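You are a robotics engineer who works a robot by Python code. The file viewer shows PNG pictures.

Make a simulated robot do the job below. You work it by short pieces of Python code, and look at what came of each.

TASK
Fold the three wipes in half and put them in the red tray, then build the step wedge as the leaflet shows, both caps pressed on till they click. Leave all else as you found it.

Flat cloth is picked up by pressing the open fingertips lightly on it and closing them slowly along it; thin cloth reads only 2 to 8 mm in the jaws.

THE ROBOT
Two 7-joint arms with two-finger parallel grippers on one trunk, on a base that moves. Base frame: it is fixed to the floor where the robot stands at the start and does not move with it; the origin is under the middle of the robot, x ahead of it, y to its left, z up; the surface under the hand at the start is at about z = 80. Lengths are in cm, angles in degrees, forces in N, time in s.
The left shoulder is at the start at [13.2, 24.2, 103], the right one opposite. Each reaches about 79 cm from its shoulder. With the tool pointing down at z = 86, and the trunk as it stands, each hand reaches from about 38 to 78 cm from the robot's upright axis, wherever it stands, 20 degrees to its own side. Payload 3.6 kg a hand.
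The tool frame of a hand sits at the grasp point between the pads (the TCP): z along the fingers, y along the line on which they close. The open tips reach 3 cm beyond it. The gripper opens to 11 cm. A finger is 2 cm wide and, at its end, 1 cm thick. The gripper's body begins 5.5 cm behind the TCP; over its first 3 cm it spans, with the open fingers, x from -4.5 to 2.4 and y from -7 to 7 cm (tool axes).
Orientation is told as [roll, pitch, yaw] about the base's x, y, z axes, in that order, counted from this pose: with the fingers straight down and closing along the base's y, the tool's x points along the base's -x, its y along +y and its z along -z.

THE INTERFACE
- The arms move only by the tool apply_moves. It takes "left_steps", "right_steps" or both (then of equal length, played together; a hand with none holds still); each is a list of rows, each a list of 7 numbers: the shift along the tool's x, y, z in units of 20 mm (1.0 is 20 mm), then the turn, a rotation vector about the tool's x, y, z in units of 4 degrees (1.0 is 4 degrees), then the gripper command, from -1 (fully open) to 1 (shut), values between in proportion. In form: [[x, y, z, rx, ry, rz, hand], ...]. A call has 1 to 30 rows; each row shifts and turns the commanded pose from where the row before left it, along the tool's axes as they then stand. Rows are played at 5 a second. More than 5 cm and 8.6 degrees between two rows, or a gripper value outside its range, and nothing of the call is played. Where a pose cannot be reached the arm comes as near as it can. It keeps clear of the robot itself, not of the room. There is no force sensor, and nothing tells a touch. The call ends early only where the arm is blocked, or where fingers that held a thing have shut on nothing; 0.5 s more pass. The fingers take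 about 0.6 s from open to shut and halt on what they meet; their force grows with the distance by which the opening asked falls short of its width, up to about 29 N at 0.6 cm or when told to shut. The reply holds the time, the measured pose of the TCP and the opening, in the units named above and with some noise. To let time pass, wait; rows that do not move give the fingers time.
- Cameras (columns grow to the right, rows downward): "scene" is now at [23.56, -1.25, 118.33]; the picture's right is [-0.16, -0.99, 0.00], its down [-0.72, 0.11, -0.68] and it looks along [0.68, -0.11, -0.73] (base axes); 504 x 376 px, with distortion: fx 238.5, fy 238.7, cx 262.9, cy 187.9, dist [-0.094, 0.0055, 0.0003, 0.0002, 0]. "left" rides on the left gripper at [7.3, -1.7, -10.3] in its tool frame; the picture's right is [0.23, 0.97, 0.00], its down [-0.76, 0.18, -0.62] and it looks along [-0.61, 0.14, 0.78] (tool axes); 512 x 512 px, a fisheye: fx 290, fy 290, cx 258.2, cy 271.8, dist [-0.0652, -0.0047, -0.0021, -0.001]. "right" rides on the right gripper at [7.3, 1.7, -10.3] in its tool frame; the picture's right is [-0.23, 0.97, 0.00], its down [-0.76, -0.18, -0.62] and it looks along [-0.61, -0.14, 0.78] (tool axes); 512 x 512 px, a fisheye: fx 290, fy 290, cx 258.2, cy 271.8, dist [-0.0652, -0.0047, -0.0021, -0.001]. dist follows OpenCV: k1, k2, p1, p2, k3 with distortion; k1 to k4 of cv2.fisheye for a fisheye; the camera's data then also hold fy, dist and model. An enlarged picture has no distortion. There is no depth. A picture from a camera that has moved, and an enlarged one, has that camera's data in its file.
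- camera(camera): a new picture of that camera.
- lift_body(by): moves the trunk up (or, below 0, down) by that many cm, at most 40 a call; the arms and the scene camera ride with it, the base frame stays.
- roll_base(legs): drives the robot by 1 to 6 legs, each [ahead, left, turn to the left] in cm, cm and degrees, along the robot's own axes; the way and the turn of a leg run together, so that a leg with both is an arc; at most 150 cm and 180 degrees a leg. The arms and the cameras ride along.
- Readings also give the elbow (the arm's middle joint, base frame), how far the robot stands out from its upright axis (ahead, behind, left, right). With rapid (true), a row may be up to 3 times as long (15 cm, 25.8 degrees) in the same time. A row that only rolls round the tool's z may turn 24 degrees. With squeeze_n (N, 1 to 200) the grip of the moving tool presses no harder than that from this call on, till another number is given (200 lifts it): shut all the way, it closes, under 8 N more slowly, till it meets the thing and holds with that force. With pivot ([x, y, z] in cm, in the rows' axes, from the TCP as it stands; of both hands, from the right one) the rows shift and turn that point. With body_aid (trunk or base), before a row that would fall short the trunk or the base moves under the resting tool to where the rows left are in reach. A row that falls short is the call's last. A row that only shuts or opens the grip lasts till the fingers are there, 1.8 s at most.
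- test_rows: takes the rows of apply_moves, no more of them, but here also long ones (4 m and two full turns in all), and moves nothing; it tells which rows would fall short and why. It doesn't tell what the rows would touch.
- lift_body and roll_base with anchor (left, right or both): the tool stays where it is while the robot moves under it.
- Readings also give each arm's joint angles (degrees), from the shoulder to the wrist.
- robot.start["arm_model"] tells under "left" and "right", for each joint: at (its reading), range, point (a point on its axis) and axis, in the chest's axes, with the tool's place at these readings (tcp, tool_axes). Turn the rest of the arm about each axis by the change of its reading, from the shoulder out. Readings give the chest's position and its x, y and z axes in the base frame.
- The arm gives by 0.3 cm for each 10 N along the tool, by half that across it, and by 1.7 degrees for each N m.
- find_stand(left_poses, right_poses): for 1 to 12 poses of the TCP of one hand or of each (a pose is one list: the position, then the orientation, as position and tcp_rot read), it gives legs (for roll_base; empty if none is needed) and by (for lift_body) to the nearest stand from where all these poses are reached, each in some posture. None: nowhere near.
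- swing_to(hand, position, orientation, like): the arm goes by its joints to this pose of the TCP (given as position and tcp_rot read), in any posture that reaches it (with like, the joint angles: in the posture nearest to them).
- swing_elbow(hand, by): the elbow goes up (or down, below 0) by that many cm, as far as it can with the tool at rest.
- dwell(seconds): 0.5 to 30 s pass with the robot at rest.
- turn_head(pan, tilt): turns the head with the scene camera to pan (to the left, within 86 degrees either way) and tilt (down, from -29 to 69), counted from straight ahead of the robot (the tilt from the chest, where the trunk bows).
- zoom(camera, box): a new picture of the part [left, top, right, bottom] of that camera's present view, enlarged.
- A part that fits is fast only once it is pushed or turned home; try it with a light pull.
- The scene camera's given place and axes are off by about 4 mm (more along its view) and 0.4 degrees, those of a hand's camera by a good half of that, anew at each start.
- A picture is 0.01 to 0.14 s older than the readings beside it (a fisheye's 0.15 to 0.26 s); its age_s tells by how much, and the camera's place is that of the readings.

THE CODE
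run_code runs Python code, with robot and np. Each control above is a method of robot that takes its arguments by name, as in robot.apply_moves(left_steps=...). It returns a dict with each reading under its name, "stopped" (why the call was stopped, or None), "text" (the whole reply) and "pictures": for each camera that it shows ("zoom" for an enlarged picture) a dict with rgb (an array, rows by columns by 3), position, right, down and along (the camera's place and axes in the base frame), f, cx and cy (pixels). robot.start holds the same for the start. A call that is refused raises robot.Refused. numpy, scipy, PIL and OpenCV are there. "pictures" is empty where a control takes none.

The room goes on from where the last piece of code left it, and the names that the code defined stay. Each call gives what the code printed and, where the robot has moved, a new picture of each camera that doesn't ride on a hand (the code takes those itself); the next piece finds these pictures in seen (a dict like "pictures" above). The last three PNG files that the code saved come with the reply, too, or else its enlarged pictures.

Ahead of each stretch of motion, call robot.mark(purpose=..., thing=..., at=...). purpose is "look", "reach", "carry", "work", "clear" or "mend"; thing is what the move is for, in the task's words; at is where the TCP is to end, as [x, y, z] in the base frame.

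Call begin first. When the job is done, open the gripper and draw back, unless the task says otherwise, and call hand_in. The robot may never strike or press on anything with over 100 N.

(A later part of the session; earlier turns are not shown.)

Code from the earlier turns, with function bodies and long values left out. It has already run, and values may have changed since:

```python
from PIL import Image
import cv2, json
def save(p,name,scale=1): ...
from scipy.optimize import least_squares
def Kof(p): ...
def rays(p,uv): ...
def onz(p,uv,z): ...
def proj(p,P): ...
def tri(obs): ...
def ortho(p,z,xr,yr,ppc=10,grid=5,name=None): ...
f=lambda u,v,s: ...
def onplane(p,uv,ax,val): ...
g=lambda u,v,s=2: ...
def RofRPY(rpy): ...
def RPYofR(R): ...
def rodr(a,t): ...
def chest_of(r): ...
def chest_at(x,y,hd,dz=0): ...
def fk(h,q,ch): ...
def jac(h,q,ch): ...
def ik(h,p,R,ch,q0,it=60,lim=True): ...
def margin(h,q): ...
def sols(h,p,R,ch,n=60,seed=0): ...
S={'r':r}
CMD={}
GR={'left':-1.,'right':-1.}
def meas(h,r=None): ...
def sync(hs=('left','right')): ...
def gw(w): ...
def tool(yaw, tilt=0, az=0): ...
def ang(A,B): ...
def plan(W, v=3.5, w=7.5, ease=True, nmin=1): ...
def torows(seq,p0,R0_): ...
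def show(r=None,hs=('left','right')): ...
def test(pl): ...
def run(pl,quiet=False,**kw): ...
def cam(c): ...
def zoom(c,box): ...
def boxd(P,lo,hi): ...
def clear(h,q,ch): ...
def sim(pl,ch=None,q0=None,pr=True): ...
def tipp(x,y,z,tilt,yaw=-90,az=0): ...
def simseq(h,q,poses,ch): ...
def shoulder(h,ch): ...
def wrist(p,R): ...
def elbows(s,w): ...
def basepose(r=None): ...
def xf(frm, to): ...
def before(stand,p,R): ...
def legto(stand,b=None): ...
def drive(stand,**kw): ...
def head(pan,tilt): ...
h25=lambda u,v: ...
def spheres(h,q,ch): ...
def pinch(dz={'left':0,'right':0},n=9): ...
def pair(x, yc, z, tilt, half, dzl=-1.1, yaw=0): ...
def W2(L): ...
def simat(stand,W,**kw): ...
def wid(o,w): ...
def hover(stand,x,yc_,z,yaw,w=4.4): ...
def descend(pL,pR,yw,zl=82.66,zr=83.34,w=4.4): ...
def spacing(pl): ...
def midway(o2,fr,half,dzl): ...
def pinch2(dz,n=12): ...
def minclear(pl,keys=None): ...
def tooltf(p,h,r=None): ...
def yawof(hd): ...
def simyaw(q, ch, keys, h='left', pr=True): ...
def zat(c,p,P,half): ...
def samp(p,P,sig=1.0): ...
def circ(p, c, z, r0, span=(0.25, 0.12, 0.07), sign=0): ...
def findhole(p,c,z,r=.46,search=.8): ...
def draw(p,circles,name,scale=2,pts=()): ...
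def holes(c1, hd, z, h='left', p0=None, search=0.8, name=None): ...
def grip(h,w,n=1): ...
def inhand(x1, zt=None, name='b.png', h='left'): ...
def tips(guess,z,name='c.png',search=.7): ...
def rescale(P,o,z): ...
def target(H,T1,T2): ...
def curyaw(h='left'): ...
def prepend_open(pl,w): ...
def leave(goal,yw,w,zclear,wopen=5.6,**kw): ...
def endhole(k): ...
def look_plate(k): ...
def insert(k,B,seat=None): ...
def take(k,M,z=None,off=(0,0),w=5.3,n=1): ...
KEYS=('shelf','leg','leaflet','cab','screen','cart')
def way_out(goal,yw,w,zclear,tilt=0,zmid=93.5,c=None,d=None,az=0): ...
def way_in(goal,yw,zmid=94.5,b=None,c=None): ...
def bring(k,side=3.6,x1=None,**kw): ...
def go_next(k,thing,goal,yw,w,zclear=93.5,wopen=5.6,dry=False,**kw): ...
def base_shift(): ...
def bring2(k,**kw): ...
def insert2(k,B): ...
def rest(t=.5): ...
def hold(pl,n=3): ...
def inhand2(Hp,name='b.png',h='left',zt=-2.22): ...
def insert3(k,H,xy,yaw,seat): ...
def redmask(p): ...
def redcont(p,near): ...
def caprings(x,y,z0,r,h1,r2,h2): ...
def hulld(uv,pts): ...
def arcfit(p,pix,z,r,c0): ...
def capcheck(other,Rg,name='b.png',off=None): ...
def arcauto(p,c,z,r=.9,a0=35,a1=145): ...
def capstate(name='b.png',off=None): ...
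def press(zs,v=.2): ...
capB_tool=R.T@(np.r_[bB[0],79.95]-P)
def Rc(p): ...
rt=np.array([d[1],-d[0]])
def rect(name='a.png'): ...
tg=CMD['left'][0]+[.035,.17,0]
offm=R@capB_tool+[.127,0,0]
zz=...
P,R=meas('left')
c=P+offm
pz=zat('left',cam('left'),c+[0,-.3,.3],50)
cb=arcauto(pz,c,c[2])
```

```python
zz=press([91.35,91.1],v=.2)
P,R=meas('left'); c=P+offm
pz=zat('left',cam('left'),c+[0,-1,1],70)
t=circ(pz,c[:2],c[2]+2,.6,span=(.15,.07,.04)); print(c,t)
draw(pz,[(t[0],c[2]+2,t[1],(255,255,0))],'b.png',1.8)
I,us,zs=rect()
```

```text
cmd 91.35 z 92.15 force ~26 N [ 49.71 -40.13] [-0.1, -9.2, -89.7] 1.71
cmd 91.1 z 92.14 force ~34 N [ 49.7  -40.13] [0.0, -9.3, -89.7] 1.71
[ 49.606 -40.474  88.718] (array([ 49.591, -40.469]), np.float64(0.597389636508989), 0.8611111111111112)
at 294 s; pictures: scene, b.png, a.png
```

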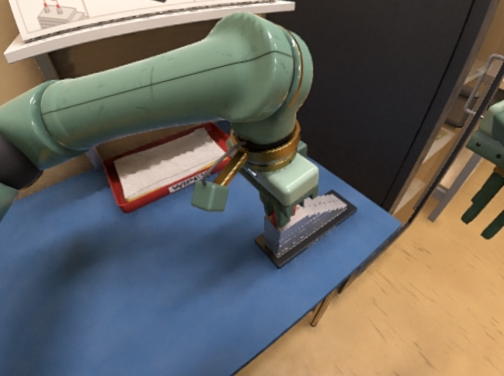

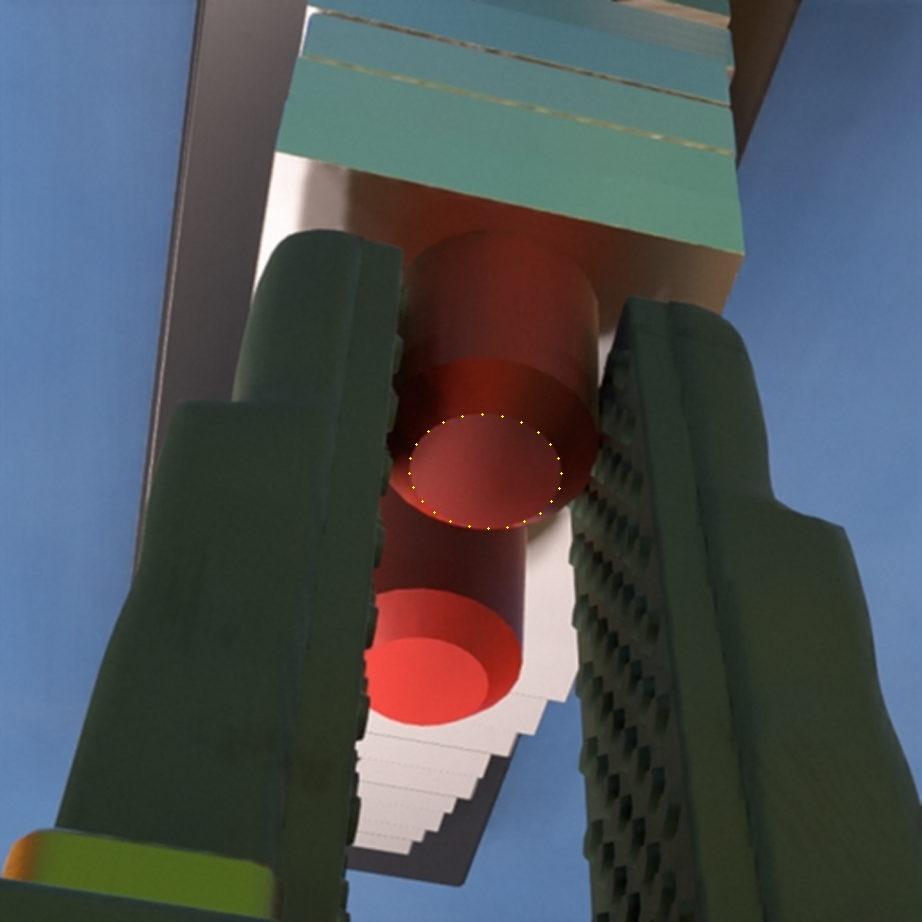

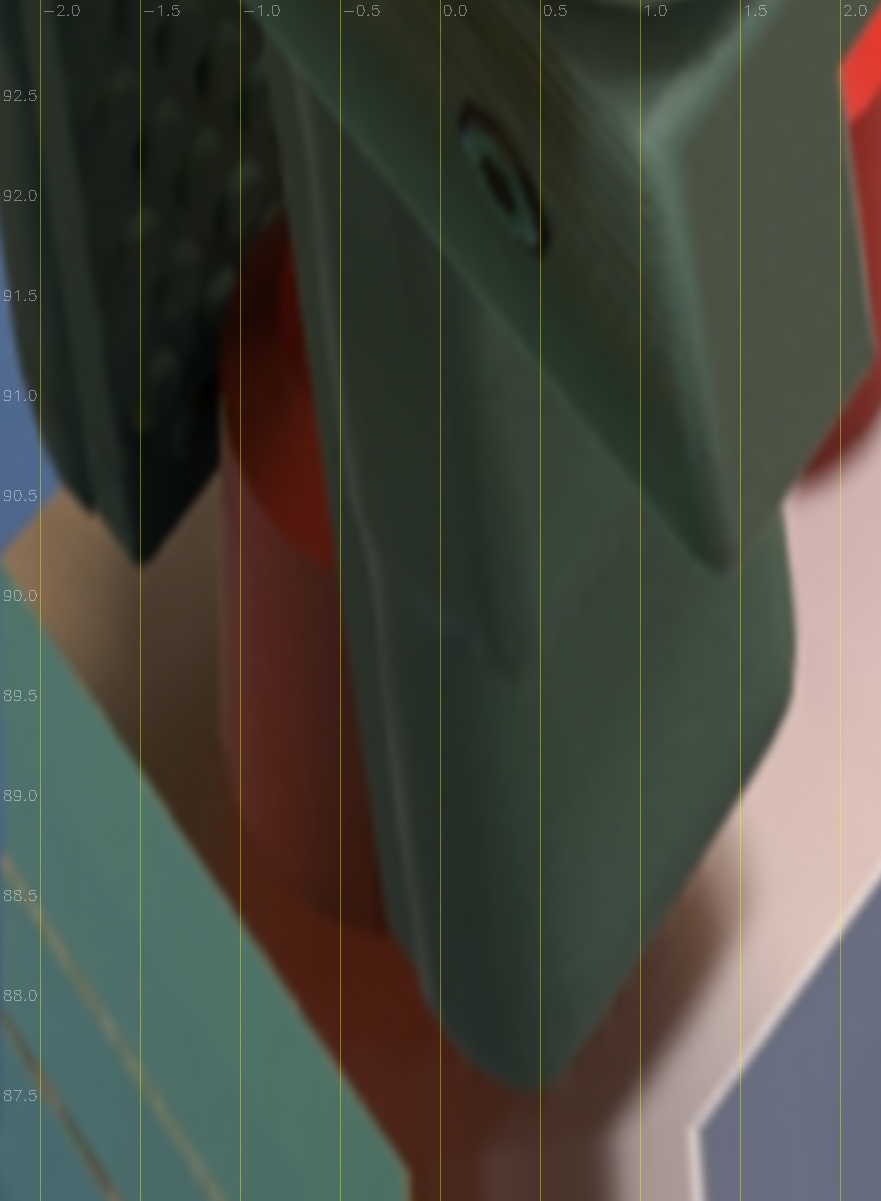

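```python
def arcgen(p,c,z,r,a0,a1,sp=(.15,.06)):
    A_=np.radians(np.linspace(a0,a1,60)); U=np.c_[np.cos(A_),np.sin(A_)]; c=np.array(c[:2],float)
    for s_ in sp:
        rs=np.linspace(r-s_,r+s_,81); P=c+U[:,None,:]*rs[None,:,None]; I=samp(p,np.concatenate([P,np.full(P.shape[:2]+(1,),z)],-1))
        k=np.linalg.norm(np.gradient(I,axis=1),axis=2).argmax(1); E=c+U*rs[k][:,None]
        s=least_squares(lambda x:np.linalg.norm(E-x,axis=1)-r,c,loss='cauchy',f_scale=.012); c=s.x
    return c,float((np.abs(s.fun)<.02).mean())
zt=c[2]+2
a2=arcgen(pz,t[0],zt,.6,0,360); a1=arcgen(pz,t[0]+[0,-2.6],zt,.6,-110,110,sp=(.25,.1,.06))
print(a2,a1,np.linalg.norm(a2[0]-a1[0]))
s2=arcgen(pz,t[0],zt-.3,.9,20,140); s1=arcgen(pz,t[0]+[0,-2.6],zt-.3,.9,-20,100,sp=(.2,.1,.06)); print(s2,s1,np.linalg.norm(s2[0]-s1[0]))
draw(pz,[(a2[0],zt,.6,(255,255,0)),(a1[0],zt,.6,(0,255,0)),(s1[0],zt-.3,.9,(0,255,255)),(s2[0],zt-.3,.9,(0,255,255))],'b.png',2)
print(pz['position'])
```

```text
(array([ 49.589, -40.471]), 0.85) (array([ 49.58 , -43.038]), 0.8166666666666667) 2.5674649506812566
(array([ 49.595, -40.474]), 0.8333333333333334) (array([ 49.575, -43.044]), 0.9) 2.5699815473954
[ 48.01 -31.3  101.13]
at 294 s; pictures: b.png
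```

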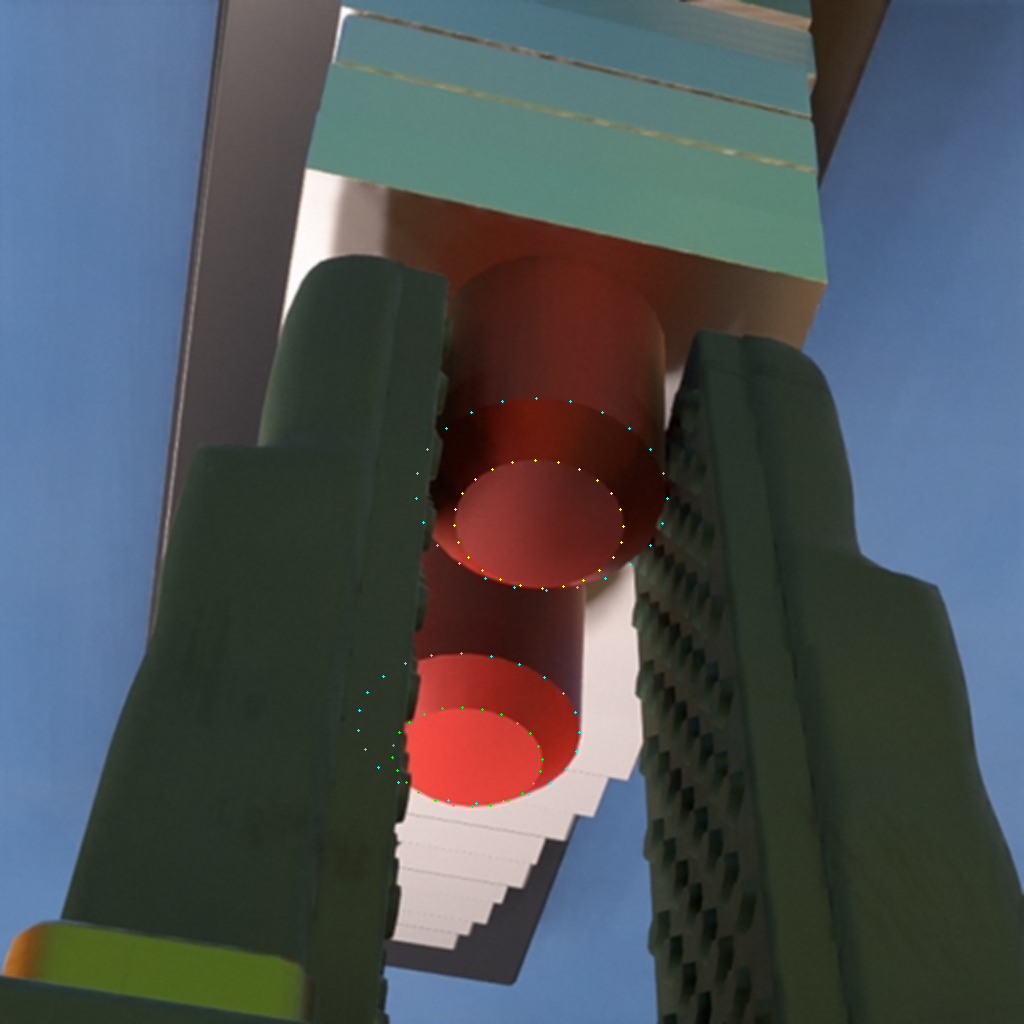

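```python
robot.mark(purpose='work',thing='second cap',at=[49.72,-40.14,92.15])
r=run(hold(plan({'left':[([*CMD['left'][0][:2],92.35],None,None)]},v=.4),2))
P,R=meas('left'); c=P+offm
pz=zat('left',cam('left'),c+[0,-1,1],70)
zt=c[2]+2
a2=arcgen(pz,c,zt,.6,0,360); a1=arcgen(pz,a2[0]+[0,-2.6],zt,.6,-110,110,sp=(.25,.1,.06))
print(a2,a1,np.linalg.norm(a2[0]-a1[0]))
draw(pz,[(a2[0],zt,.6,(255,255,0)),(a1[0],zt,.6,(0,255,0))],'b.png',1.6)
I,us,zs=rect()
```

```text
left [49.72, -40.16, 92.14] [-0.2, -8.7, -89.8] w 1.71 err [-0.1  -0.04 -0.21] q [111.9, 9.0, -78.2, 105.3, 129.4, -115.5, 78.0] elb [65.73, -13.8, 105.21]
t 295.8 base [14.08, -11.83, -33.1] chest [23.72, -17.91, 103.3] stopped None
(array([ 49.592, -40.478]), 0.8166666666666667) (array([ 49.573, -43.024]), 0.7666666666666667) 2.5461348824658194
at 296 s; pictures: scene, b.png, a.png
```

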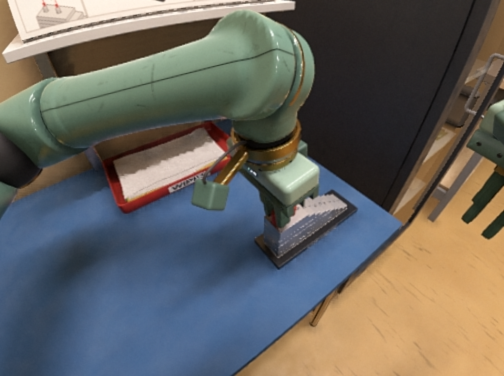

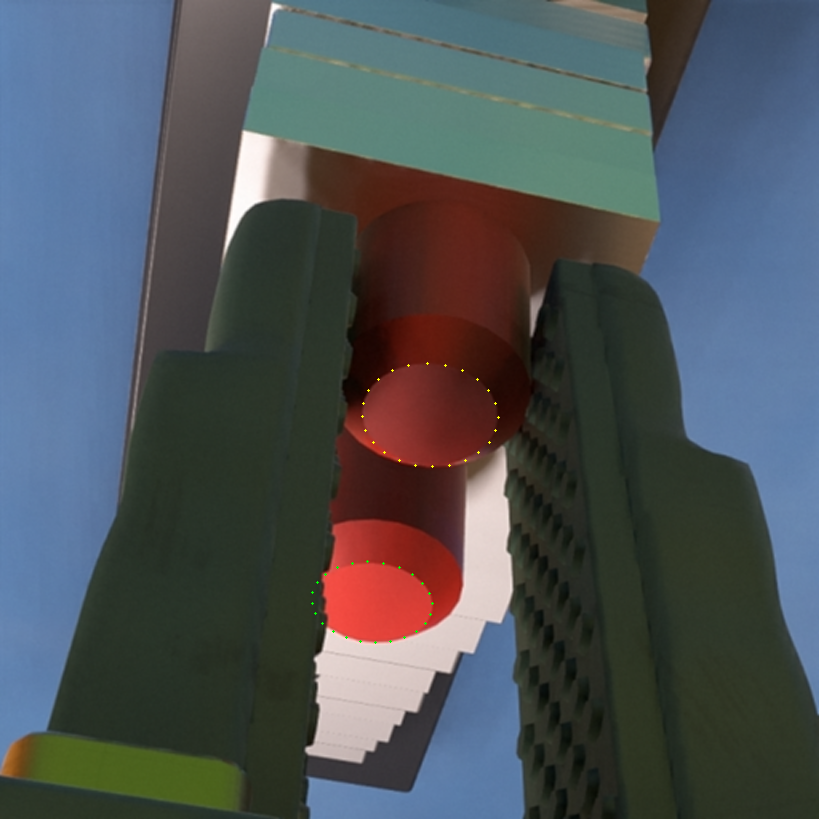

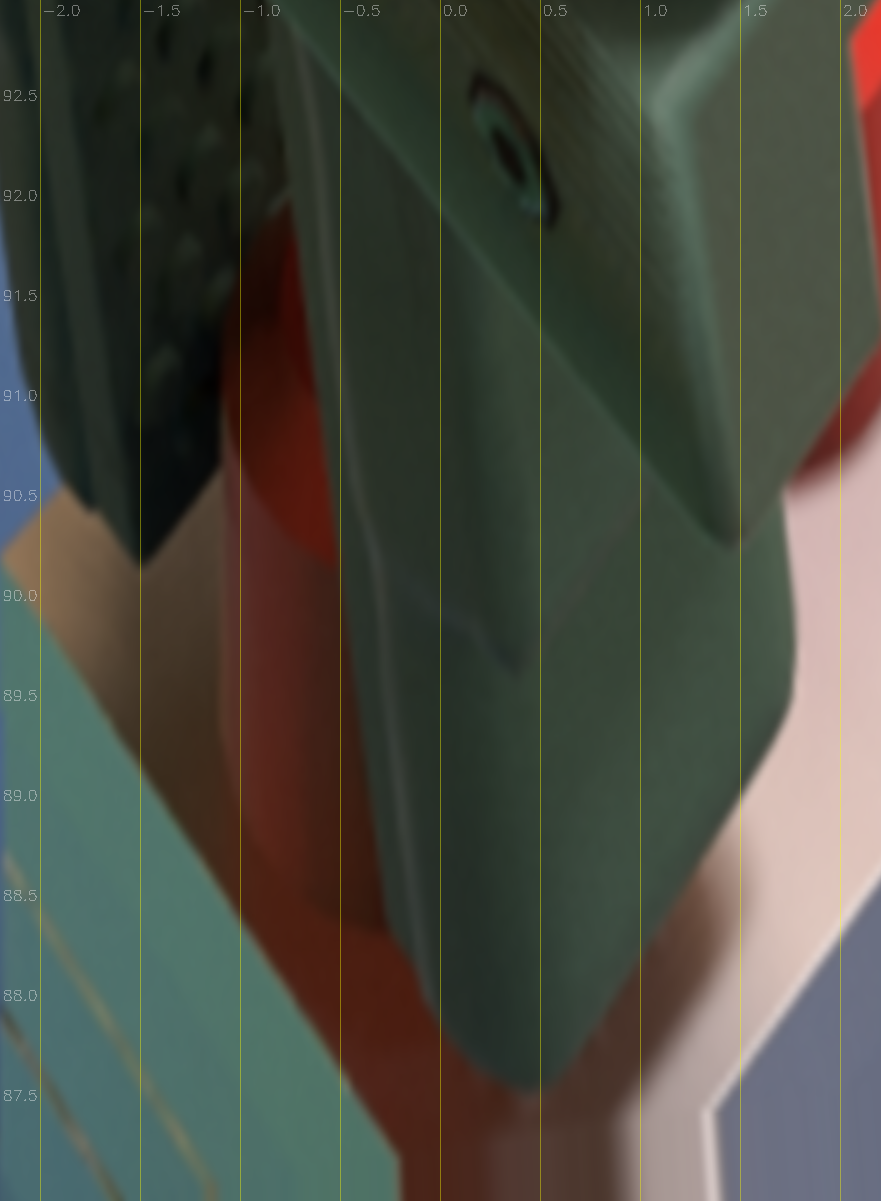

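```python
x0,y0=CMD['left'][0][:2]
fin=[52,-16,101]
Wl=[([x0,y0+.1,96.5],None,5),([50,-34,100],tool(-82,5,-82),9),(fin,tool(-55,0),11)]
Wr=[(None,None,4),(None,None,8),(None,None,11)]
g0=GR['left']; GR['left']=gw(3.6)
pl=plan({'left':Wl,'right':Wr},v=3.2,w=7); GR['left']=g0
test(pl); print(minclear(pl,KEYS))
for p_,R_,g_ in pl['left']: print(p_.round(2),round(g_,2))
save(zoom('scene',[384,60,504,260]),'a.png',1.5)
```

```text
11 rows: left hand would fall short: row 11 (row 11: joint 1, 5 at its end (1 is at the shoulder); short by 0.8 cm and 1.0 degrees; another posture of the arm reaches the last pose; with body_aid the robot looks for a place from which the rows are in reach)
5.7
[ 49.82 -40.11  93.95] 0.26
[ 49.82 -40.04  96.28] 0.11
[ 49.86 -38.48  98.34] -0.2
[ 49.96 -35.12  99.78] -0.52
[ 50.09 -32.19 100.21] -0.68
[ 50.3  -29.29 100.49] -0.74
[ 50.59 -26.31 100.7 ] -0.8
[ 50.96 -23.25 100.86] -0.86
[ 51.38 -20.09 100.96] -0.92
[ 51.77 -17.49 100.99] -0.97
[ 52. -16. 101.] -1.0
at 296 s; pictures: scene, a.png
```

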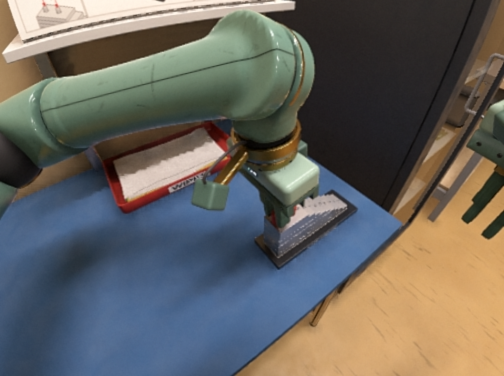

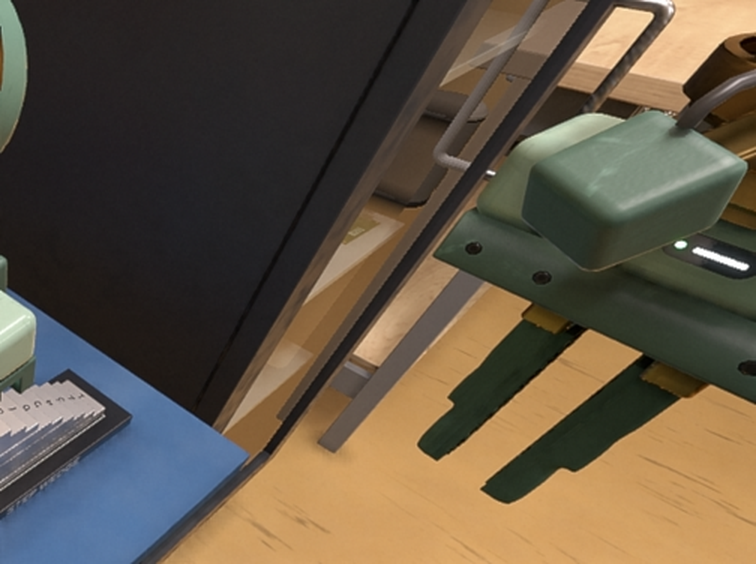

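```python
fin=[62,-14,99]
Wl=[([x0,y0+.1,96.3],None,5),([52,-34,98.5],tool(-80,8,-80),9),(fin,tool(-45,6,-45),11)]
g0=GR['left']; GR['left']=gw(3.6)
pl=plan({'left':Wl,'right':Wr},v=3.2,w=7); GR['left']=g0
test(pl); print(minclear(pl,KEYS))
for p_,R_,g_ in pl['left']: print(p_.round(2),round(g_,2))
```

```text
12 rows: every row is in reach
5.6
[ 49.82 -40.11  94.07] 0.25
[ 49.82 -40.03  96.29] 0.09
[ 50.51 -38.    97.7 ] -0.25
[ 51.82 -34.46  98.46] -0.58
[ 52.99 -31.62  98.62] -0.68
[ 54.23 -28.81  98.74] -0.73
[ 55.53 -25.99  98.84] -0.78
[ 56.92 -23.18  98.91] -0.83
[ 58.38 -20.36  98.96] -0.88
[ 59.93 -17.53  98.99] -0.94
[ 61.24 -15.27  99.  ] -0.98
[ 62. -14.  99.] -1.0
at 296 s; pictures: scene
```

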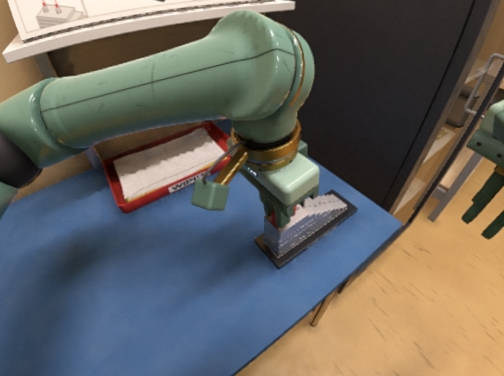

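```python
robot.mark(purpose='clear',thing='second cap',at=[62,-14,99])
grip('left',3.6)
assert S['r']['left_gripper_width']>2.8
run(plan({'left':Wl,'right':Wr},v=3.2,w=7))
save(zoom('scene',[245,180,365,275]),'a.png',2)
save(zoom('scene',[262,192,310,230]),'b.png',2)
save(zoom('scene',[95,112,255,222]),'c.png',2)
```

```text
left [49.73, -40.21, 92.5] [0.2, -9.0, -89.8] w 3.6 err [-0.09 -0.09  0.15] q [112.3, 9.0, -78.0, 105.3, 129.6, -115.6, 78.2] elb [65.6, -13.8, 105.4]
t 296.4 base [14.08, -11.84, -33.1] chest [23.71, -17.91, 103.31] stopped None
left [61.89, -13.98, 99.04] [-0.1, -6.1, -44.9] w 10.88 err [-0.11  0.02  0.04] q [134.4, 61.9, -84.7, 131.1, 155.8, -123.4, 102.7] elb [65.5, 15.0, 110.39]
right [29.98, -54.37, 99.99] [0.2, 0.1, -97.9] w 10.81 err [ 0.02 -0.05 -0.04] q [138.0, 69.1, -83.4, 134.9, -107.0, 133.6, -93.4] elb [6.9, -69.29, 109.71]
t 299.3 base [14.08, -11.84, -33.1] chest [23.76, -17.9, 103.24] stopped None
at 299 s; pictures: scene, a.png, b.png, c.png
```

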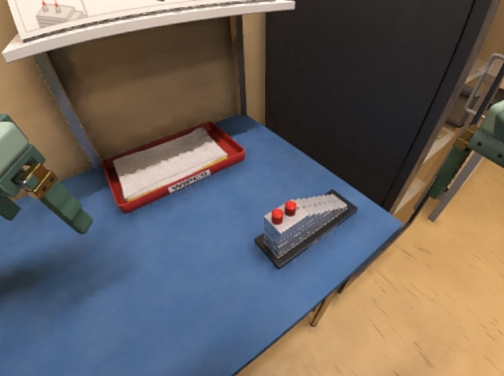

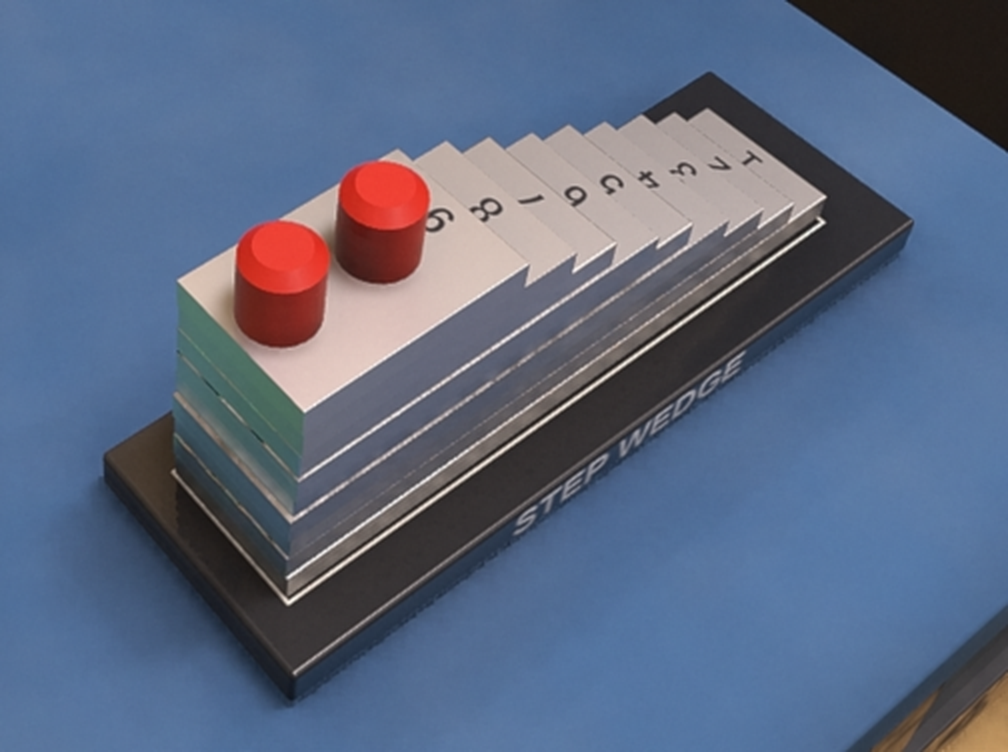

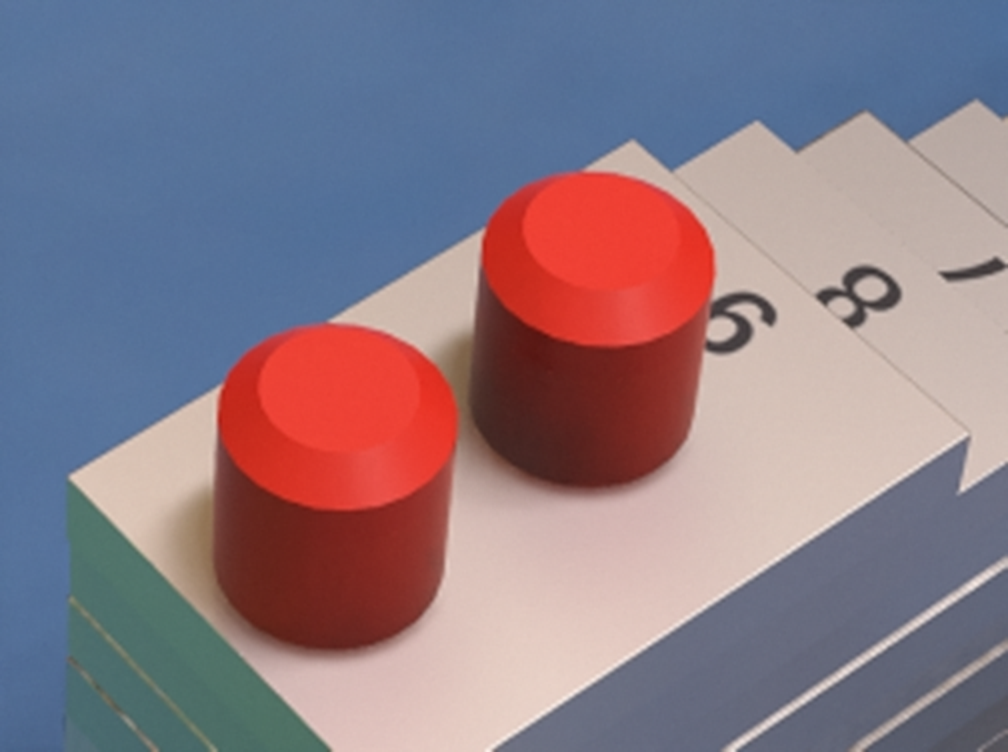

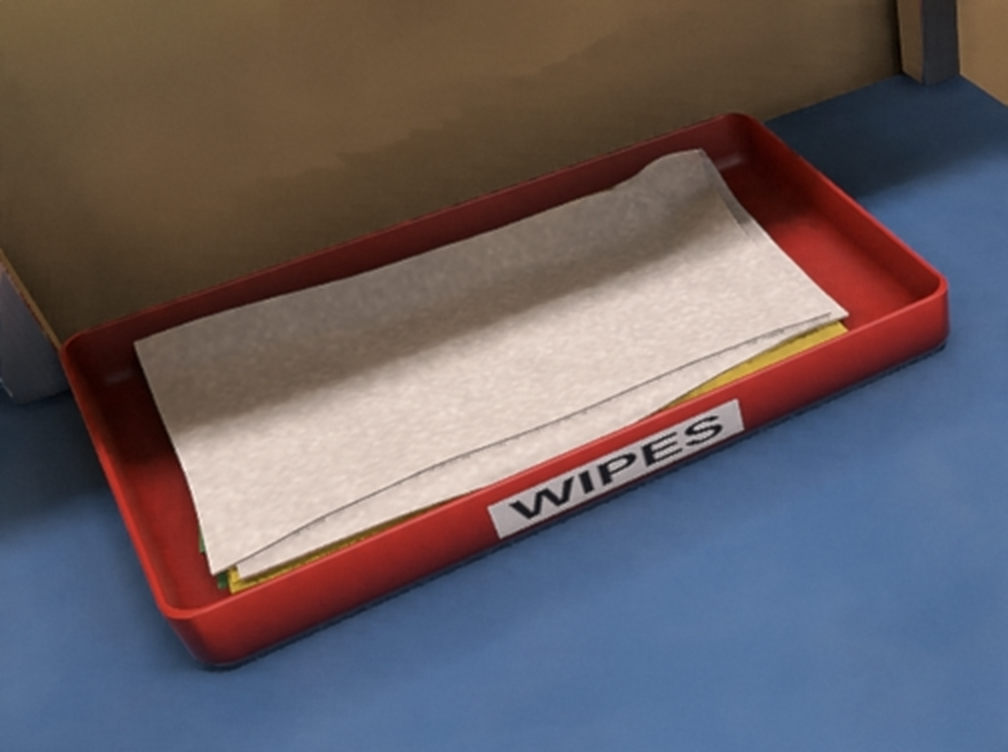

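```python
ps=zoom('scene',[262,192,310,230])
# find the height at which the cap tops fit r=0.6, then compare centres
for z in (90.9,91.2,91.5):
    c2=onz(ps,[[339/2,388/2]],z); c1=onz(ps,[[602/2,232/2]],z)
    c2=np.array(c2).reshape(-1)[:3]; c1=np.array(c1).reshape(-1)[:3]
    a2=circ(ps,c2,z,.6,span=(.12,.07,.04)); a1=circ(ps,c1,z,.6,span=(.12,.07,.04))
    print(z,a2,a1,a2[0]-a1[0])
save(cam('left'),'a.png',1.5); save(cam('right'),'b.png',1.5)
save(zoom('scene',[0,0,130,70]),'c.png',1.5)
```

```text
90.9 (array([ 50.13, -40.82]), np.float64(0.6149615650532253), 0.6944444444444444) (array([ 50.07 , -43.421]), np.float64(0.6082482845836861), 0.8194444444444444) [0.059 2.601]
91.2 (array([ 49.95, -40.65]), np.float64(0.6087769102195989), 0.6666666666666666) (array([ 49.892, -43.222]), np.float64(0.6017321017006005), 0.8055555555555556) [0.058 2.572]
91.5 (array([ 49.771, -40.48 ]), np.float64(0.602005619832729), 0.6805555555555556) (array([ 49.712, -43.023]), np.float64(0.5947254225791597), 0.8194444444444444) [0.058 2.543]
at 299 s; pictures: a.png, b.png, c.png
```

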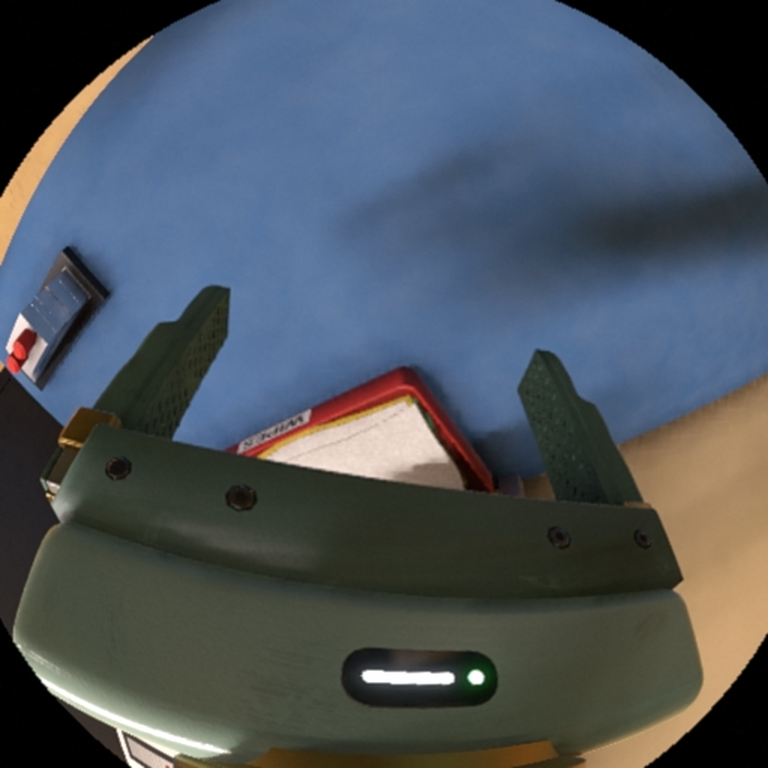

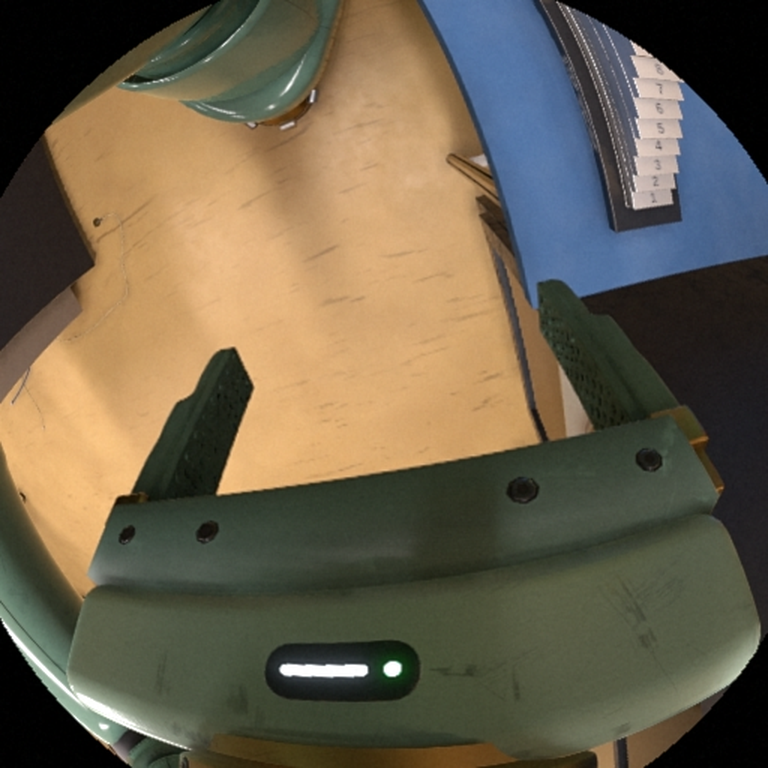

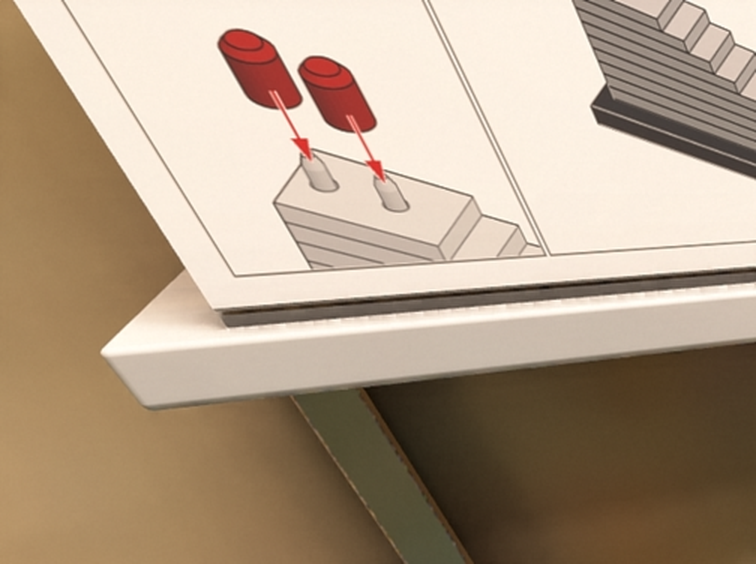

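Request:
hand_in()

```text
Handed in.
```

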